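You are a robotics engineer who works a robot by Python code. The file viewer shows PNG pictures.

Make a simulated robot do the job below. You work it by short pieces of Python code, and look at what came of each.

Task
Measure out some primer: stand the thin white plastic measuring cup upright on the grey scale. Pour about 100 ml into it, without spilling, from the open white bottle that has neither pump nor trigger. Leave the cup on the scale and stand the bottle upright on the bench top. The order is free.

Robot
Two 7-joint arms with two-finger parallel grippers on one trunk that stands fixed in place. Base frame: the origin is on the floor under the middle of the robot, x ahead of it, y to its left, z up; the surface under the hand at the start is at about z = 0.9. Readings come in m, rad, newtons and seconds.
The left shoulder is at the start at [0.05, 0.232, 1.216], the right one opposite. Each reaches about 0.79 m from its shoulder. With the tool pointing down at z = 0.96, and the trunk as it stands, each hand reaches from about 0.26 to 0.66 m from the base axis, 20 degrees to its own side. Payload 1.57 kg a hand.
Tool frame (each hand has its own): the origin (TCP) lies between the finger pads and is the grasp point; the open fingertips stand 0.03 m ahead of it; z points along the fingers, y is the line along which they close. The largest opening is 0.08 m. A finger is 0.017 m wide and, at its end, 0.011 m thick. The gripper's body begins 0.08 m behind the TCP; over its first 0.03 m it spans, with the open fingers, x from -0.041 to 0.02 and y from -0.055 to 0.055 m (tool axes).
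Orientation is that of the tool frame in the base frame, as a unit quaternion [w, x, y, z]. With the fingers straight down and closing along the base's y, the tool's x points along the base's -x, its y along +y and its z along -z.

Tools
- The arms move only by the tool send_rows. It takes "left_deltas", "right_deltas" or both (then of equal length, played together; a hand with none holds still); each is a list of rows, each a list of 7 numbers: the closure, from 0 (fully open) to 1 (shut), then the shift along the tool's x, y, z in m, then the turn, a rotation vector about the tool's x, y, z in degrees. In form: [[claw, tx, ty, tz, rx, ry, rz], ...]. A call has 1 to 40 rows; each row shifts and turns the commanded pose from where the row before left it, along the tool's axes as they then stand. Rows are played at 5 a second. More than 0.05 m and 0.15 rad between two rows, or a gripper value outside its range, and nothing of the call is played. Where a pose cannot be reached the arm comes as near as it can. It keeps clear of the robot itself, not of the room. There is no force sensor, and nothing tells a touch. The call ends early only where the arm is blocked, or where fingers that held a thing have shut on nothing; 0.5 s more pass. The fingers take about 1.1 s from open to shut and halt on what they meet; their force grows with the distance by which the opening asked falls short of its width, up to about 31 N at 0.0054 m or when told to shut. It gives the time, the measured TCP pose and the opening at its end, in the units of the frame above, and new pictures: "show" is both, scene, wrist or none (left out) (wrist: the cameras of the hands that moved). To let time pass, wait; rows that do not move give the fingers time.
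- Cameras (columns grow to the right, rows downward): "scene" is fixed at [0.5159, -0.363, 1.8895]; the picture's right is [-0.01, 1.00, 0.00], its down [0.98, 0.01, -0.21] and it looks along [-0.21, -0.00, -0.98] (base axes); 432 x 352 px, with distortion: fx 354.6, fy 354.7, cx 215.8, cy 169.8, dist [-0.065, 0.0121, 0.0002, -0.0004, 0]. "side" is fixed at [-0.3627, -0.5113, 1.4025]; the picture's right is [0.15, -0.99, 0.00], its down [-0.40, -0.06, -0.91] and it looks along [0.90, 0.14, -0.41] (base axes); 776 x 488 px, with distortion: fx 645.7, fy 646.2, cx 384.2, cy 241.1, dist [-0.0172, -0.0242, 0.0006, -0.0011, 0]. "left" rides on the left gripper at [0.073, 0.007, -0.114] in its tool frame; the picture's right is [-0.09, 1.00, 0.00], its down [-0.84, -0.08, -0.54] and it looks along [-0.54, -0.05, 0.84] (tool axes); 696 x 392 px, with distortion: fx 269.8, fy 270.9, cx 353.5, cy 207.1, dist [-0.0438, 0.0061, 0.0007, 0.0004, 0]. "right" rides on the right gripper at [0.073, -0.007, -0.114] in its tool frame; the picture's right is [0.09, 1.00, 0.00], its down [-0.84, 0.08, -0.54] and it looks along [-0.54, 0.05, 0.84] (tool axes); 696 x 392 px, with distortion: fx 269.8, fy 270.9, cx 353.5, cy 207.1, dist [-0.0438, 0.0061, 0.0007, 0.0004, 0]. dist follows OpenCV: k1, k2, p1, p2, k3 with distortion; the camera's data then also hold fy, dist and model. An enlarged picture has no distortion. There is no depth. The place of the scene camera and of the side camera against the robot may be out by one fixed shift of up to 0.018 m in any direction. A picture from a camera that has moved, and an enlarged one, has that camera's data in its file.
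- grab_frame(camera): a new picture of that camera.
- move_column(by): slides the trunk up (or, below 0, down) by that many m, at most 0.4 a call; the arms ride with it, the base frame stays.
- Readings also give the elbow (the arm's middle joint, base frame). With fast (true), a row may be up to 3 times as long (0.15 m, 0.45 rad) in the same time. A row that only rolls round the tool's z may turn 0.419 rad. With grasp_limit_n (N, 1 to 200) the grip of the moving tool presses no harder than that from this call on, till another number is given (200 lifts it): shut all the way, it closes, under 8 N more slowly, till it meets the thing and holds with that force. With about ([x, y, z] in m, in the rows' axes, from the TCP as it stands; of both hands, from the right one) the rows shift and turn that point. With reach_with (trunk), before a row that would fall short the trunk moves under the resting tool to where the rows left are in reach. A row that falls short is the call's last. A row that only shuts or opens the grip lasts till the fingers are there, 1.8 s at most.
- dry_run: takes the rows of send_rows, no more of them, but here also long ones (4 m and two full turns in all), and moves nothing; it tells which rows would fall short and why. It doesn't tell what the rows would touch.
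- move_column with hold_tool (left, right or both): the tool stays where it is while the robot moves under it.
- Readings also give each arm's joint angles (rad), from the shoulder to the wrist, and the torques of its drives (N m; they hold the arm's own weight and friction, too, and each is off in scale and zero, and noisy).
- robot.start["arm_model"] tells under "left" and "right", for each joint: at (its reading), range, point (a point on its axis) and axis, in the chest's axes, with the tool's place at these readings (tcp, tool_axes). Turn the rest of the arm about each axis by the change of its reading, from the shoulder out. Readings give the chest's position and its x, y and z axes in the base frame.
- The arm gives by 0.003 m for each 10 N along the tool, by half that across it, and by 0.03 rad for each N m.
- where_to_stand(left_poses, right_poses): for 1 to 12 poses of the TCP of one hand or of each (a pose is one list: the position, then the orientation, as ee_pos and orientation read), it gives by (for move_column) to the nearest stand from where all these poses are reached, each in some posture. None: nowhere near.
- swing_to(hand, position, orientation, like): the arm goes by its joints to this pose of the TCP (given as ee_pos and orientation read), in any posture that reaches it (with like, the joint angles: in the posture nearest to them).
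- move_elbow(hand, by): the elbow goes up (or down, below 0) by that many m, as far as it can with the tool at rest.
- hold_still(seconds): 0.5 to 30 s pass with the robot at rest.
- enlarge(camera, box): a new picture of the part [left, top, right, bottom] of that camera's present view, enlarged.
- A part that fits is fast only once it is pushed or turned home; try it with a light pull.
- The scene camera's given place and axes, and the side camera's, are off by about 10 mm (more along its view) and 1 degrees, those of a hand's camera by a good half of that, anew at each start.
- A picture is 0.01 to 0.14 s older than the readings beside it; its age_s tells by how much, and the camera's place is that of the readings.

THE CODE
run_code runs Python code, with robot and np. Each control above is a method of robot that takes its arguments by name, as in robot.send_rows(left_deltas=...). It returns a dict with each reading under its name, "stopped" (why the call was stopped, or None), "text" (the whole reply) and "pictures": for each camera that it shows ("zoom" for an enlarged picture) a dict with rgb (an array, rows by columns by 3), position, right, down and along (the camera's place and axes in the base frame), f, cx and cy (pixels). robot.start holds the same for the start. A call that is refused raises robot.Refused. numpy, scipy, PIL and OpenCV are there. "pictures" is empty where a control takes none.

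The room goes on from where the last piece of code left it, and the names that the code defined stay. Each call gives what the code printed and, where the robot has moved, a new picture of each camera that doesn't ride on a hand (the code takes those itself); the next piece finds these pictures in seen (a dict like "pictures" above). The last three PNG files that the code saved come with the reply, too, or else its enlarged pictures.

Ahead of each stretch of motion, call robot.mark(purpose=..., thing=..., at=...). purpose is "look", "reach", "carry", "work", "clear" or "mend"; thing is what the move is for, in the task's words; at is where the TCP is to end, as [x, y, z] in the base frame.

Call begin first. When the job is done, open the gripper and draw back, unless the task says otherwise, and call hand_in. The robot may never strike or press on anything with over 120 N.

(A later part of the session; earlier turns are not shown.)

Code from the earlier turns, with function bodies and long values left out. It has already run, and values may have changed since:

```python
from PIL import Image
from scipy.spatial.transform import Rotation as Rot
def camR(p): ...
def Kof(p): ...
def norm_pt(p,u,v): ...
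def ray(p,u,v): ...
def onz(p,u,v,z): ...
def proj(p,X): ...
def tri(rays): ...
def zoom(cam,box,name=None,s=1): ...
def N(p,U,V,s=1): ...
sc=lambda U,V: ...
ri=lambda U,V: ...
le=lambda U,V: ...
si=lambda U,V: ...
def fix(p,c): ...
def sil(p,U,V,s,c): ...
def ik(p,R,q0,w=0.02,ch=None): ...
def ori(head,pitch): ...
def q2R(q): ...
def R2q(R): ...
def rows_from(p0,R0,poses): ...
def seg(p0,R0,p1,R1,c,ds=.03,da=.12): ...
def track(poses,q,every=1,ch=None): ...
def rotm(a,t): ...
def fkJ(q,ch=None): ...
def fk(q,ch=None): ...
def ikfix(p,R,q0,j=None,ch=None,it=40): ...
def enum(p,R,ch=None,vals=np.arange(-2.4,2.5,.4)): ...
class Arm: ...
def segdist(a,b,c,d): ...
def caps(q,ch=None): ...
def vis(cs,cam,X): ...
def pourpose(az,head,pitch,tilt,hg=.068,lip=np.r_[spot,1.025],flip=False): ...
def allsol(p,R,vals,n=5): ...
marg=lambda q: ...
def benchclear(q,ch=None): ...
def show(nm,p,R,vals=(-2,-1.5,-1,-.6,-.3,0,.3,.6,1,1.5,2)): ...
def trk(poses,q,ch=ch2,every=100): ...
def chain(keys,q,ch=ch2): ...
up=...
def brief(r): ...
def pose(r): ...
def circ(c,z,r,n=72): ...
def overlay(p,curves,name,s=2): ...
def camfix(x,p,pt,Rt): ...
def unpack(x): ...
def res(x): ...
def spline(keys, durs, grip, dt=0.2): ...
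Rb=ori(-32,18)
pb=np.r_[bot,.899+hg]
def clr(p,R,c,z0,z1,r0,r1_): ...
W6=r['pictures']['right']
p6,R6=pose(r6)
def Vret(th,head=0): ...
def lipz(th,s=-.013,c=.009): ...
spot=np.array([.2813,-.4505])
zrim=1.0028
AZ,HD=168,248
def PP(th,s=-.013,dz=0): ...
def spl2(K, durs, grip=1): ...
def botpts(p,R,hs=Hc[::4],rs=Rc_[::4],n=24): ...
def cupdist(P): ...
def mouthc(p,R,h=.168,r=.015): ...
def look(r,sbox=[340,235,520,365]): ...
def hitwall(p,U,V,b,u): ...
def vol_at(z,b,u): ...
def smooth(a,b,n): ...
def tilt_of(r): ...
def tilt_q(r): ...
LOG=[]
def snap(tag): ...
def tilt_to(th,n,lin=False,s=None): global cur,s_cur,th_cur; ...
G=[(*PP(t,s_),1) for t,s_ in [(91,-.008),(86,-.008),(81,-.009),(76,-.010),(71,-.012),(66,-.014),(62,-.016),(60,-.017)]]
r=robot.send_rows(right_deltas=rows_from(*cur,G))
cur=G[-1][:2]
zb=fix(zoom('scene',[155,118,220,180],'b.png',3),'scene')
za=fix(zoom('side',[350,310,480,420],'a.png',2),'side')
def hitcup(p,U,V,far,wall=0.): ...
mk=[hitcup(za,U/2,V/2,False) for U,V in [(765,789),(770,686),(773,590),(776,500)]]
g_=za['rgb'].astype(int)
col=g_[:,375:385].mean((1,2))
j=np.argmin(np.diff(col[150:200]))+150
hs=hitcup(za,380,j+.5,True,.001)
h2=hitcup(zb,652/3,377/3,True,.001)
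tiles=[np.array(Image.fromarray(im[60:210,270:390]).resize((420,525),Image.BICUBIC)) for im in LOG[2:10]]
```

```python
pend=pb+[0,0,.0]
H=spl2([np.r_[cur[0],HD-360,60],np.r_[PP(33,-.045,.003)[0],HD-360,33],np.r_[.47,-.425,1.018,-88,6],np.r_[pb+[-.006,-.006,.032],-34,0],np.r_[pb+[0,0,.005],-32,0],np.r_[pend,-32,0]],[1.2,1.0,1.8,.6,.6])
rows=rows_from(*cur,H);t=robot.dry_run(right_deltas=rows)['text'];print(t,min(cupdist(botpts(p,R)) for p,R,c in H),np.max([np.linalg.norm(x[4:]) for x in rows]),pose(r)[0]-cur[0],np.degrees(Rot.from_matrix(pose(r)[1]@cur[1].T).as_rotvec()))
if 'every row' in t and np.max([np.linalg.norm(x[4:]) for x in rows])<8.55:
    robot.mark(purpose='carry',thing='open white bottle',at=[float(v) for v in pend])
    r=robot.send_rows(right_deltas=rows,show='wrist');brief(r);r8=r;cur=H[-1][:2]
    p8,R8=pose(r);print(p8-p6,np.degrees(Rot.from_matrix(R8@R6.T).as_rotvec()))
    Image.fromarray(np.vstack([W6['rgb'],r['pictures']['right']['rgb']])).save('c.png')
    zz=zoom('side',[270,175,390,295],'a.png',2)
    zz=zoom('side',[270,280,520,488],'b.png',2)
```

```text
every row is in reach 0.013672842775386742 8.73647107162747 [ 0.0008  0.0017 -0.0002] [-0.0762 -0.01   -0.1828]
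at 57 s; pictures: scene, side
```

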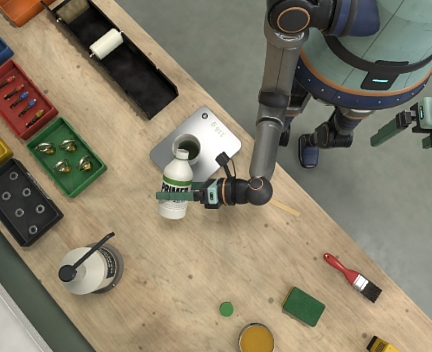

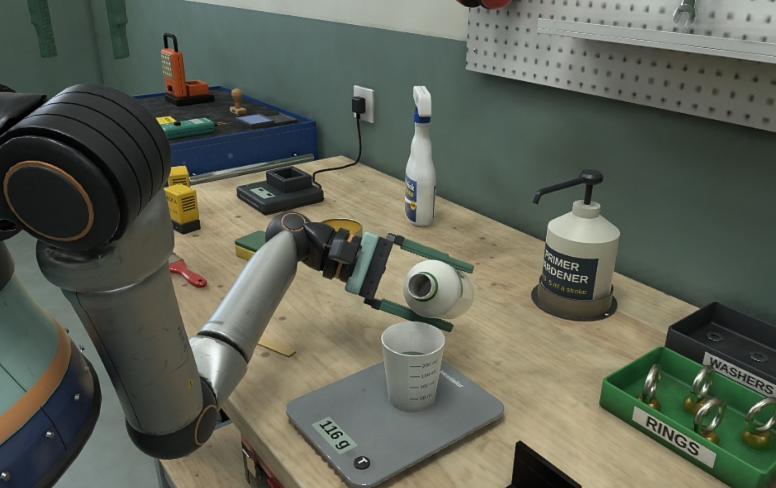

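```python
H=spl2([np.r_[cur[0],HD-360,60],np.r_[PP(33,-.045,.003)[0],HD-360,33],np.r_[.47,-.425,1.018,-88,6],np.r_[pb+[-.006,-.006,.032],-34,0],np.r_[pb+[0,0,.005],-32,0],np.r_[pend,-32,0]],[1.2,1.2,1.8,.6,.6])
rows=rows_from(*cur,H);t=robot.dry_run(right_deltas=rows)['text'];print(t,min(cupdist(botpts(p,R)) for p,R,c in H),np.max([np.linalg.norm(x[4:]) for x in rows]))
if 'every row' in t and np.max([np.linalg.norm(x[4:]) for x in rows])<8.55:
    robot.mark(purpose='carry',thing='open white bottle',at=[float(v) for v in pend])
    r=robot.send_rows(right_deltas=rows,show='wrist');brief(r);r8=r;cur=H[-1][:2]
    p8,R8=pose(r);print(p8-p6,np.degrees(Rot.from_matrix(R8@R6.T).as_rotvec()))
    Image.fromarray(np.vstack([W6['rgb'],r['pictures']['right']['rgb']])).save('c.png')
    zz=zoom('side',[270,175,390,295],'a.png',2)
    zz=zoom('side',[270,280,520,488],'b.png',2)
```

```text
every row is in reach 0.013698730537677858 7.75484469372739
stopped None t 62.6 pos [0.5998, -0.2721, 0.9629] gap 0.0692
 q [0.3, 0.038, -0.264, 1.475, 2.229, 0.953, 1.087] elb [0.1573, -0.2373, 0.9955] chest [-0.002, -0.0004, 1.2707]
 tau [10.32, -0.12, 1.77, 6.57, -0.77, -0.7, 0.17]
[0.0008 0.0009 0.0002] [-0.0206  0.1724  0.0963]
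at 63 s; pictures: scene, side, c.png, a.png, b.png
```

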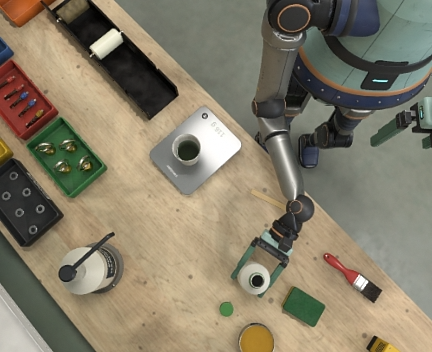

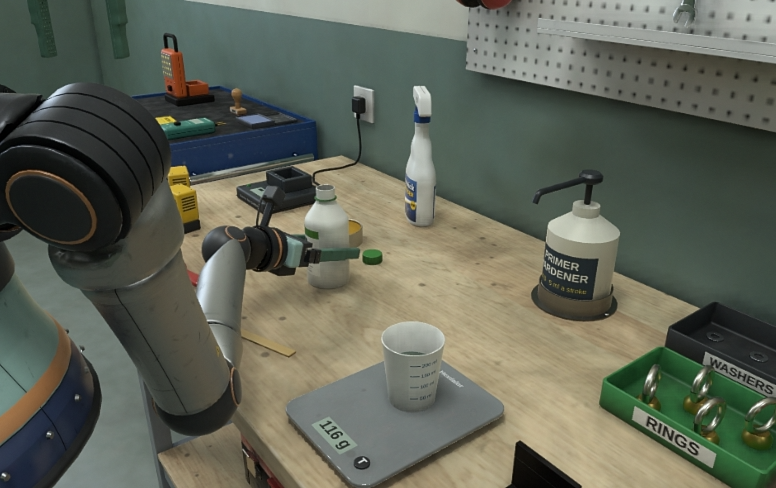

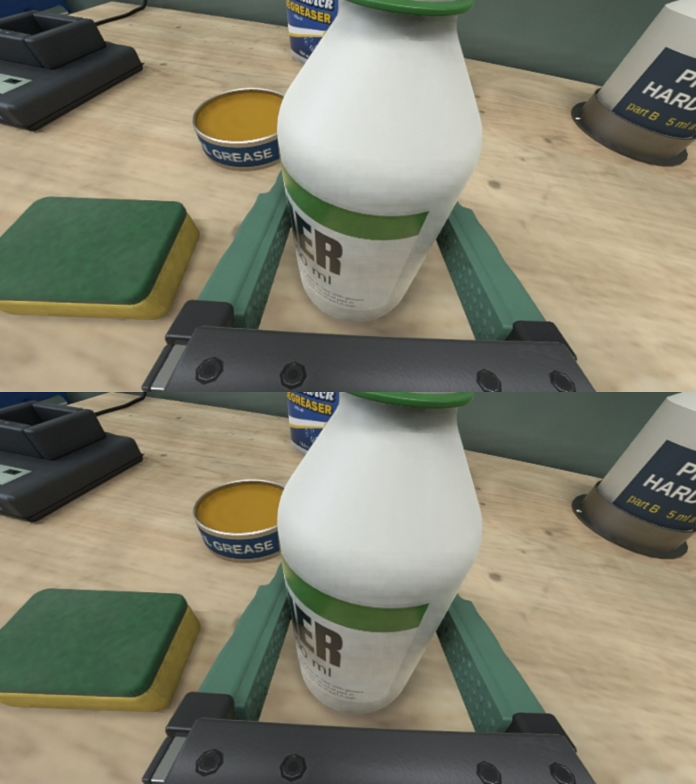

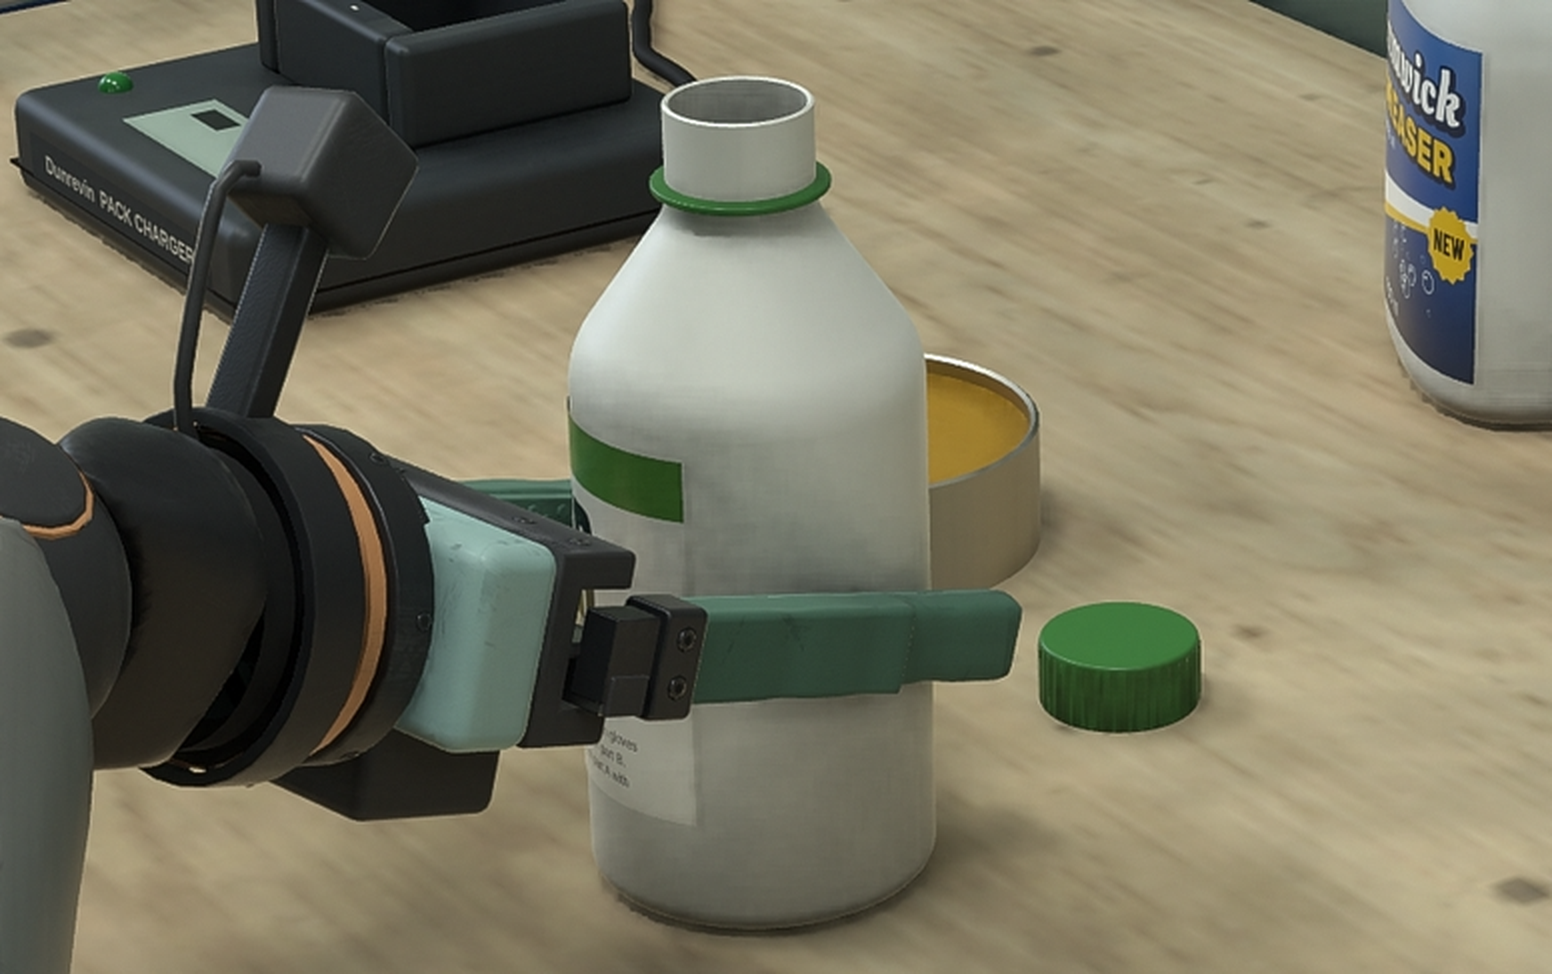

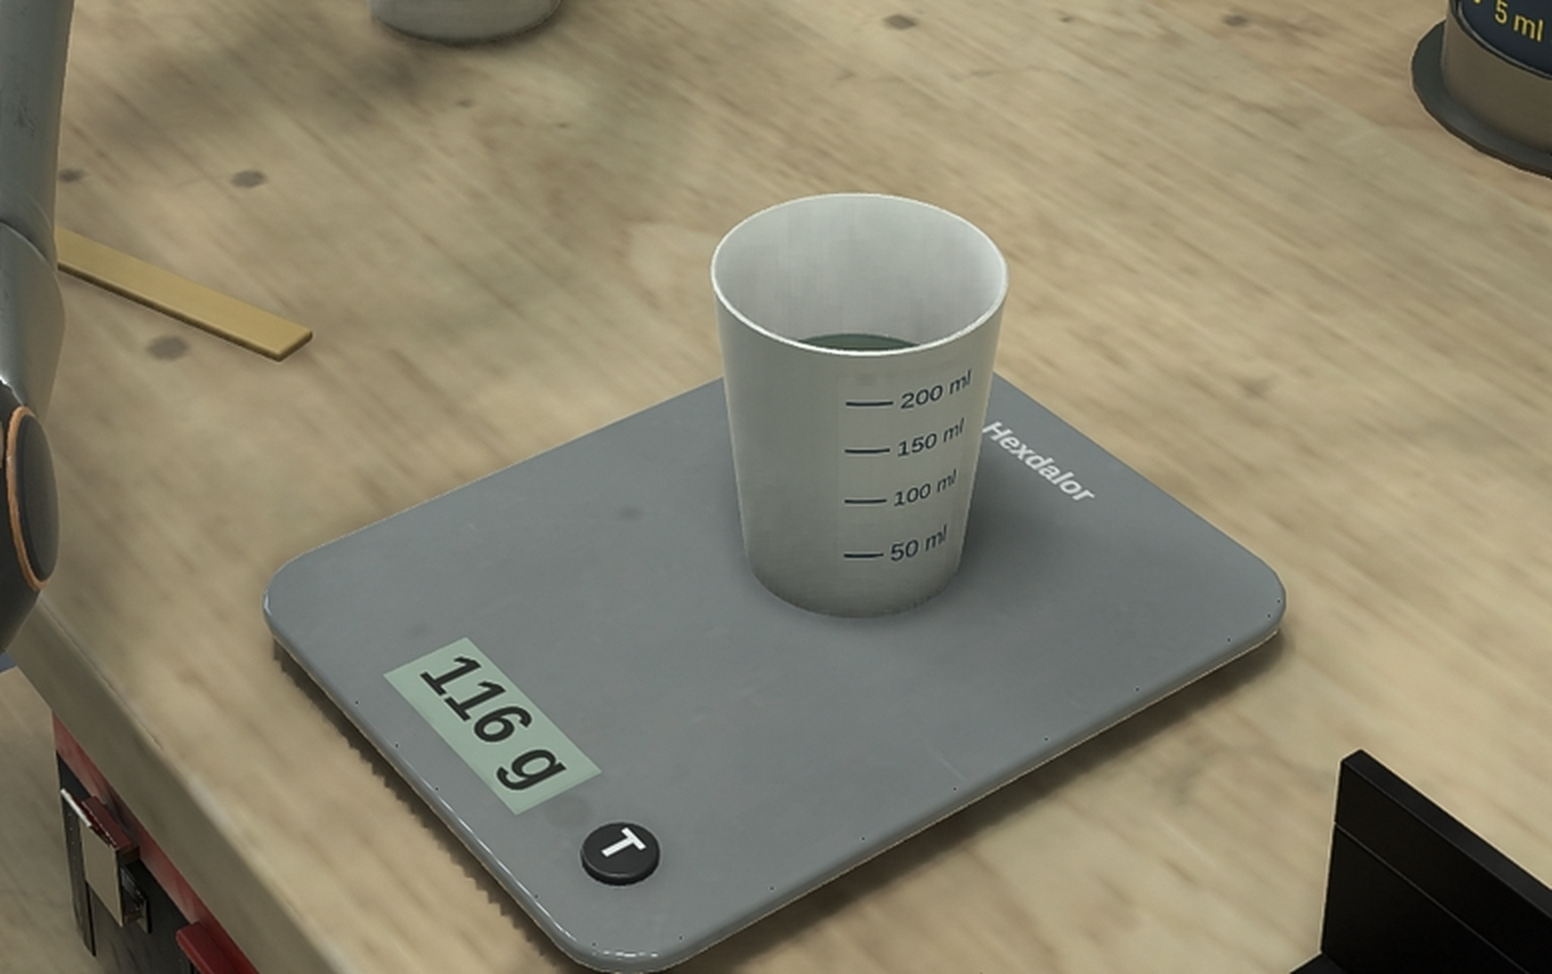

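```python
pe=pb-Rb[:,2]*.125+up*.02
J=spline([(cur[0],Rb),(pb-Rb[:,2]*.07,Rb),(pe,Rb)],[.9,.7],0)
rows=rows_from(*cur,J);t=robot.dry_run(right_deltas=rows)['text'];print(t)
if 'every row' in t:
    robot.mark(purpose='clear',thing='open white bottle',at=[float(v) for v in pe])
    r=robot.send_rows(right_deltas=[[0,0,0,0,0,0,0]]+rows,show='wrist');brief(r)
    zz=zoom('scene',[135,100,295,305],'a.png',3)
    zz=zoom('side',[270,175,390,295],'b.png',1)
    zz=zoom('left',[40,0,260,170],'c.png',2)
```

```text
every row is in reach
stopped None t 65.0 pos [0.4976, -0.2096, 1.0227] gap 0.0798
 q [0.08, -0.005, -0.454, 1.955, 2.152, 1.262, 0.939] elb [0.0907, -0.2192, 0.9756] chest [-0.0021, -0.0005, 1.2705]
 tau [7.32, -1.13, 1.13, 5.95, -0.71, -0.52, 0.13]
at 65 s; pictures: scene, side, a.png, b.png, c.png
```

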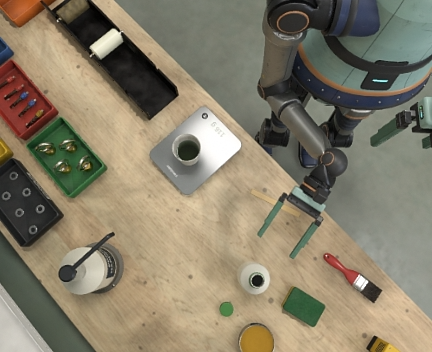

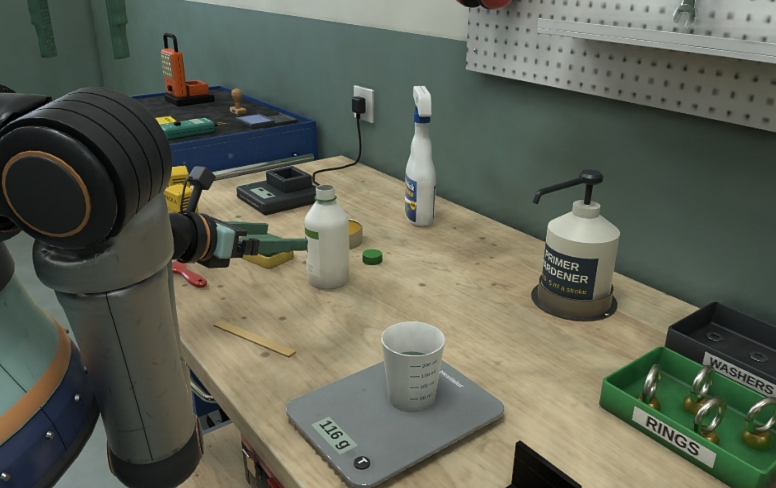

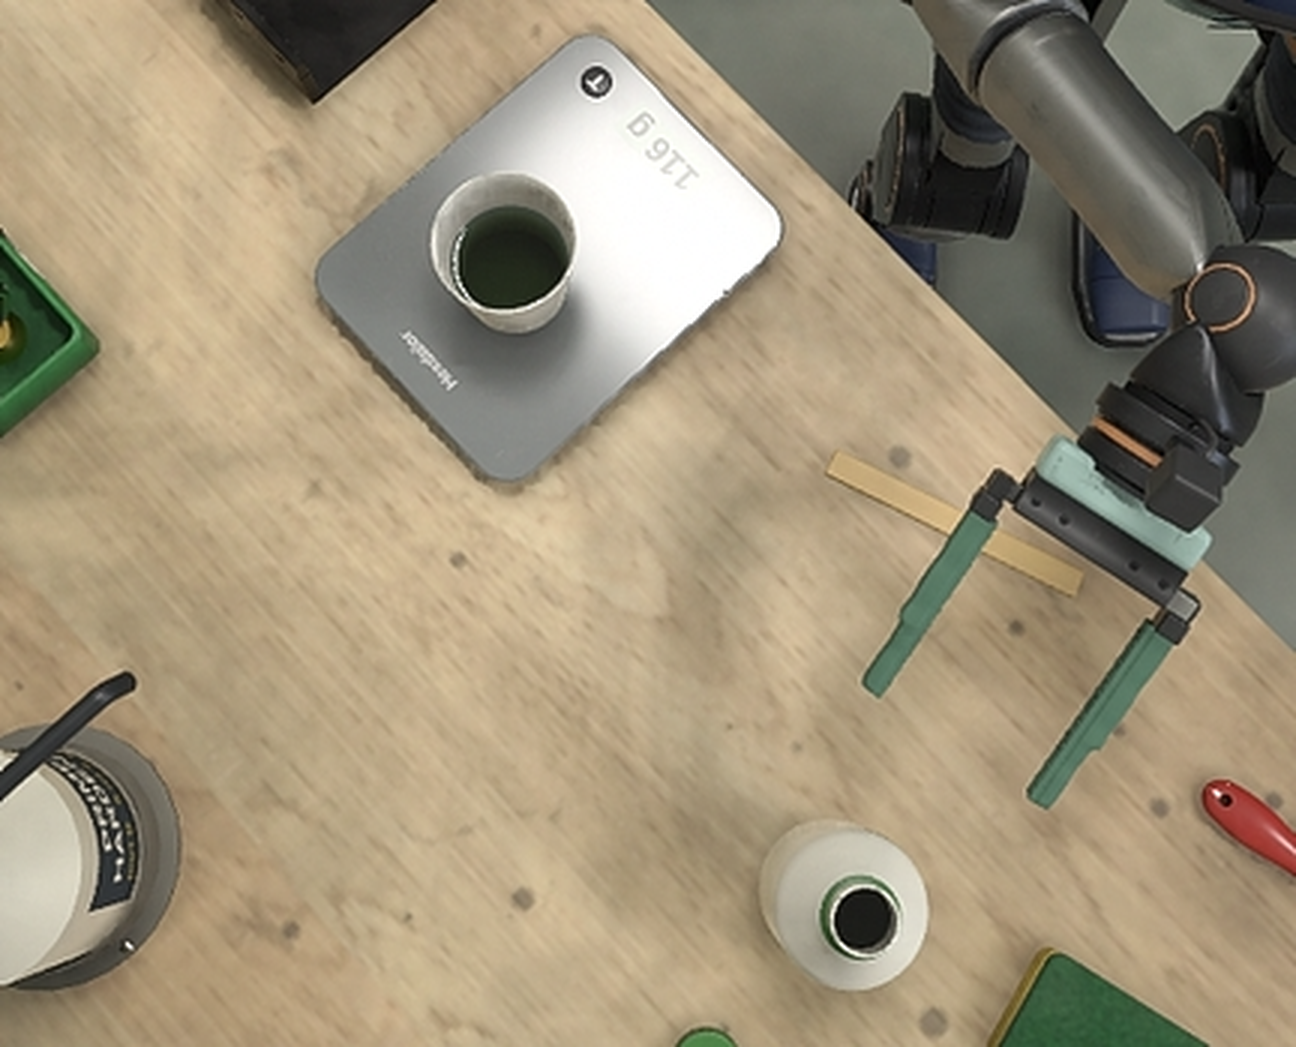

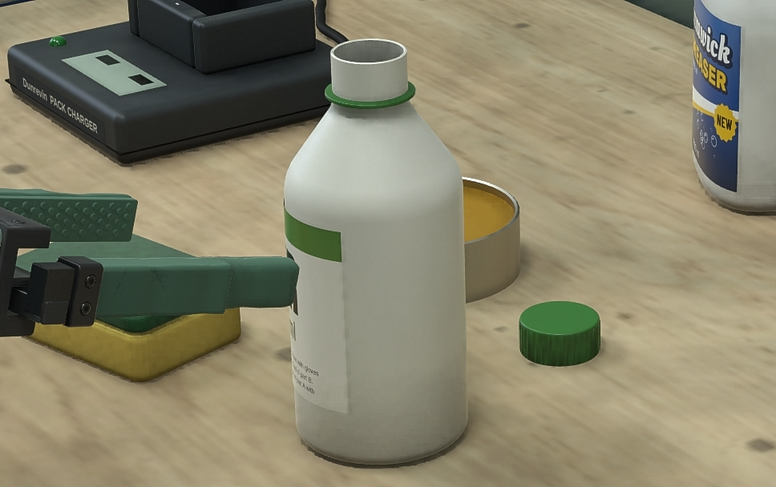

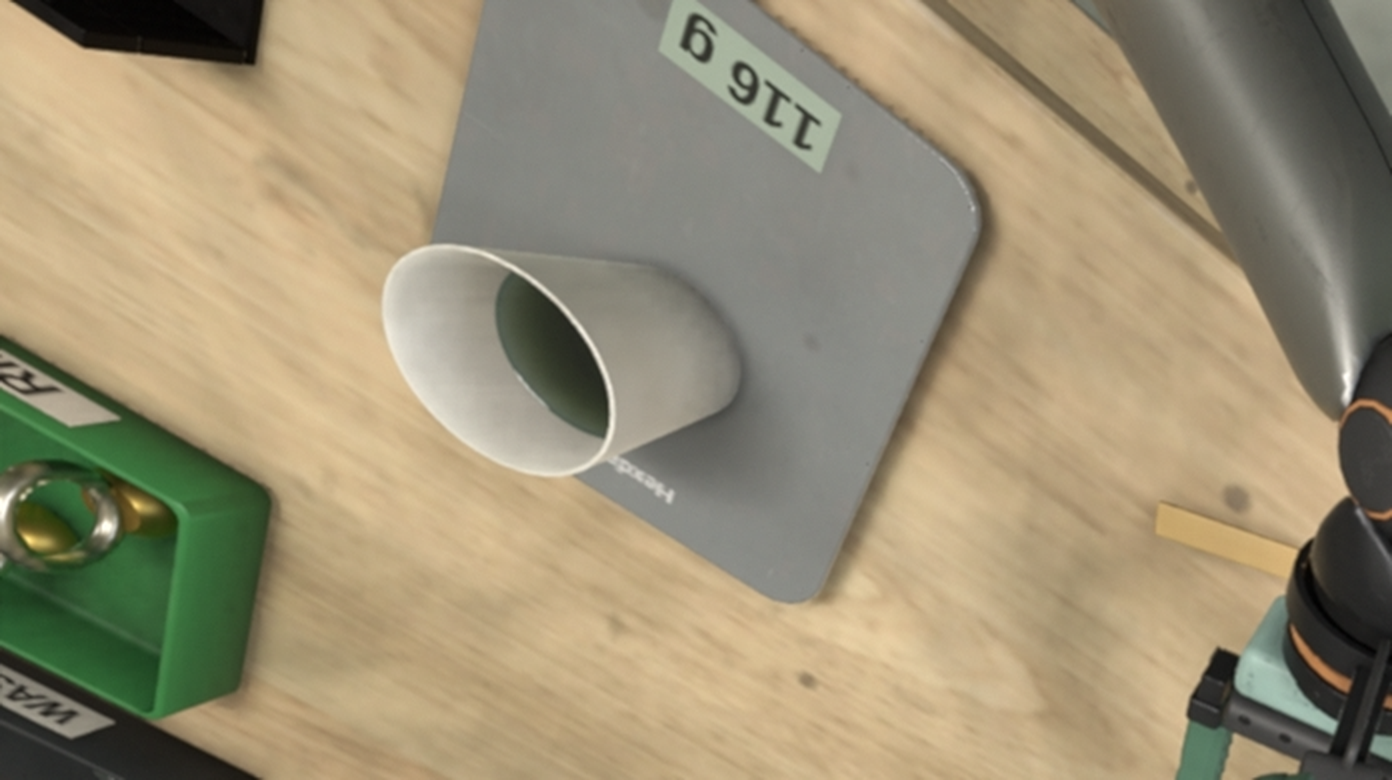

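Request:
hand_in()

```text
Handed in.
```

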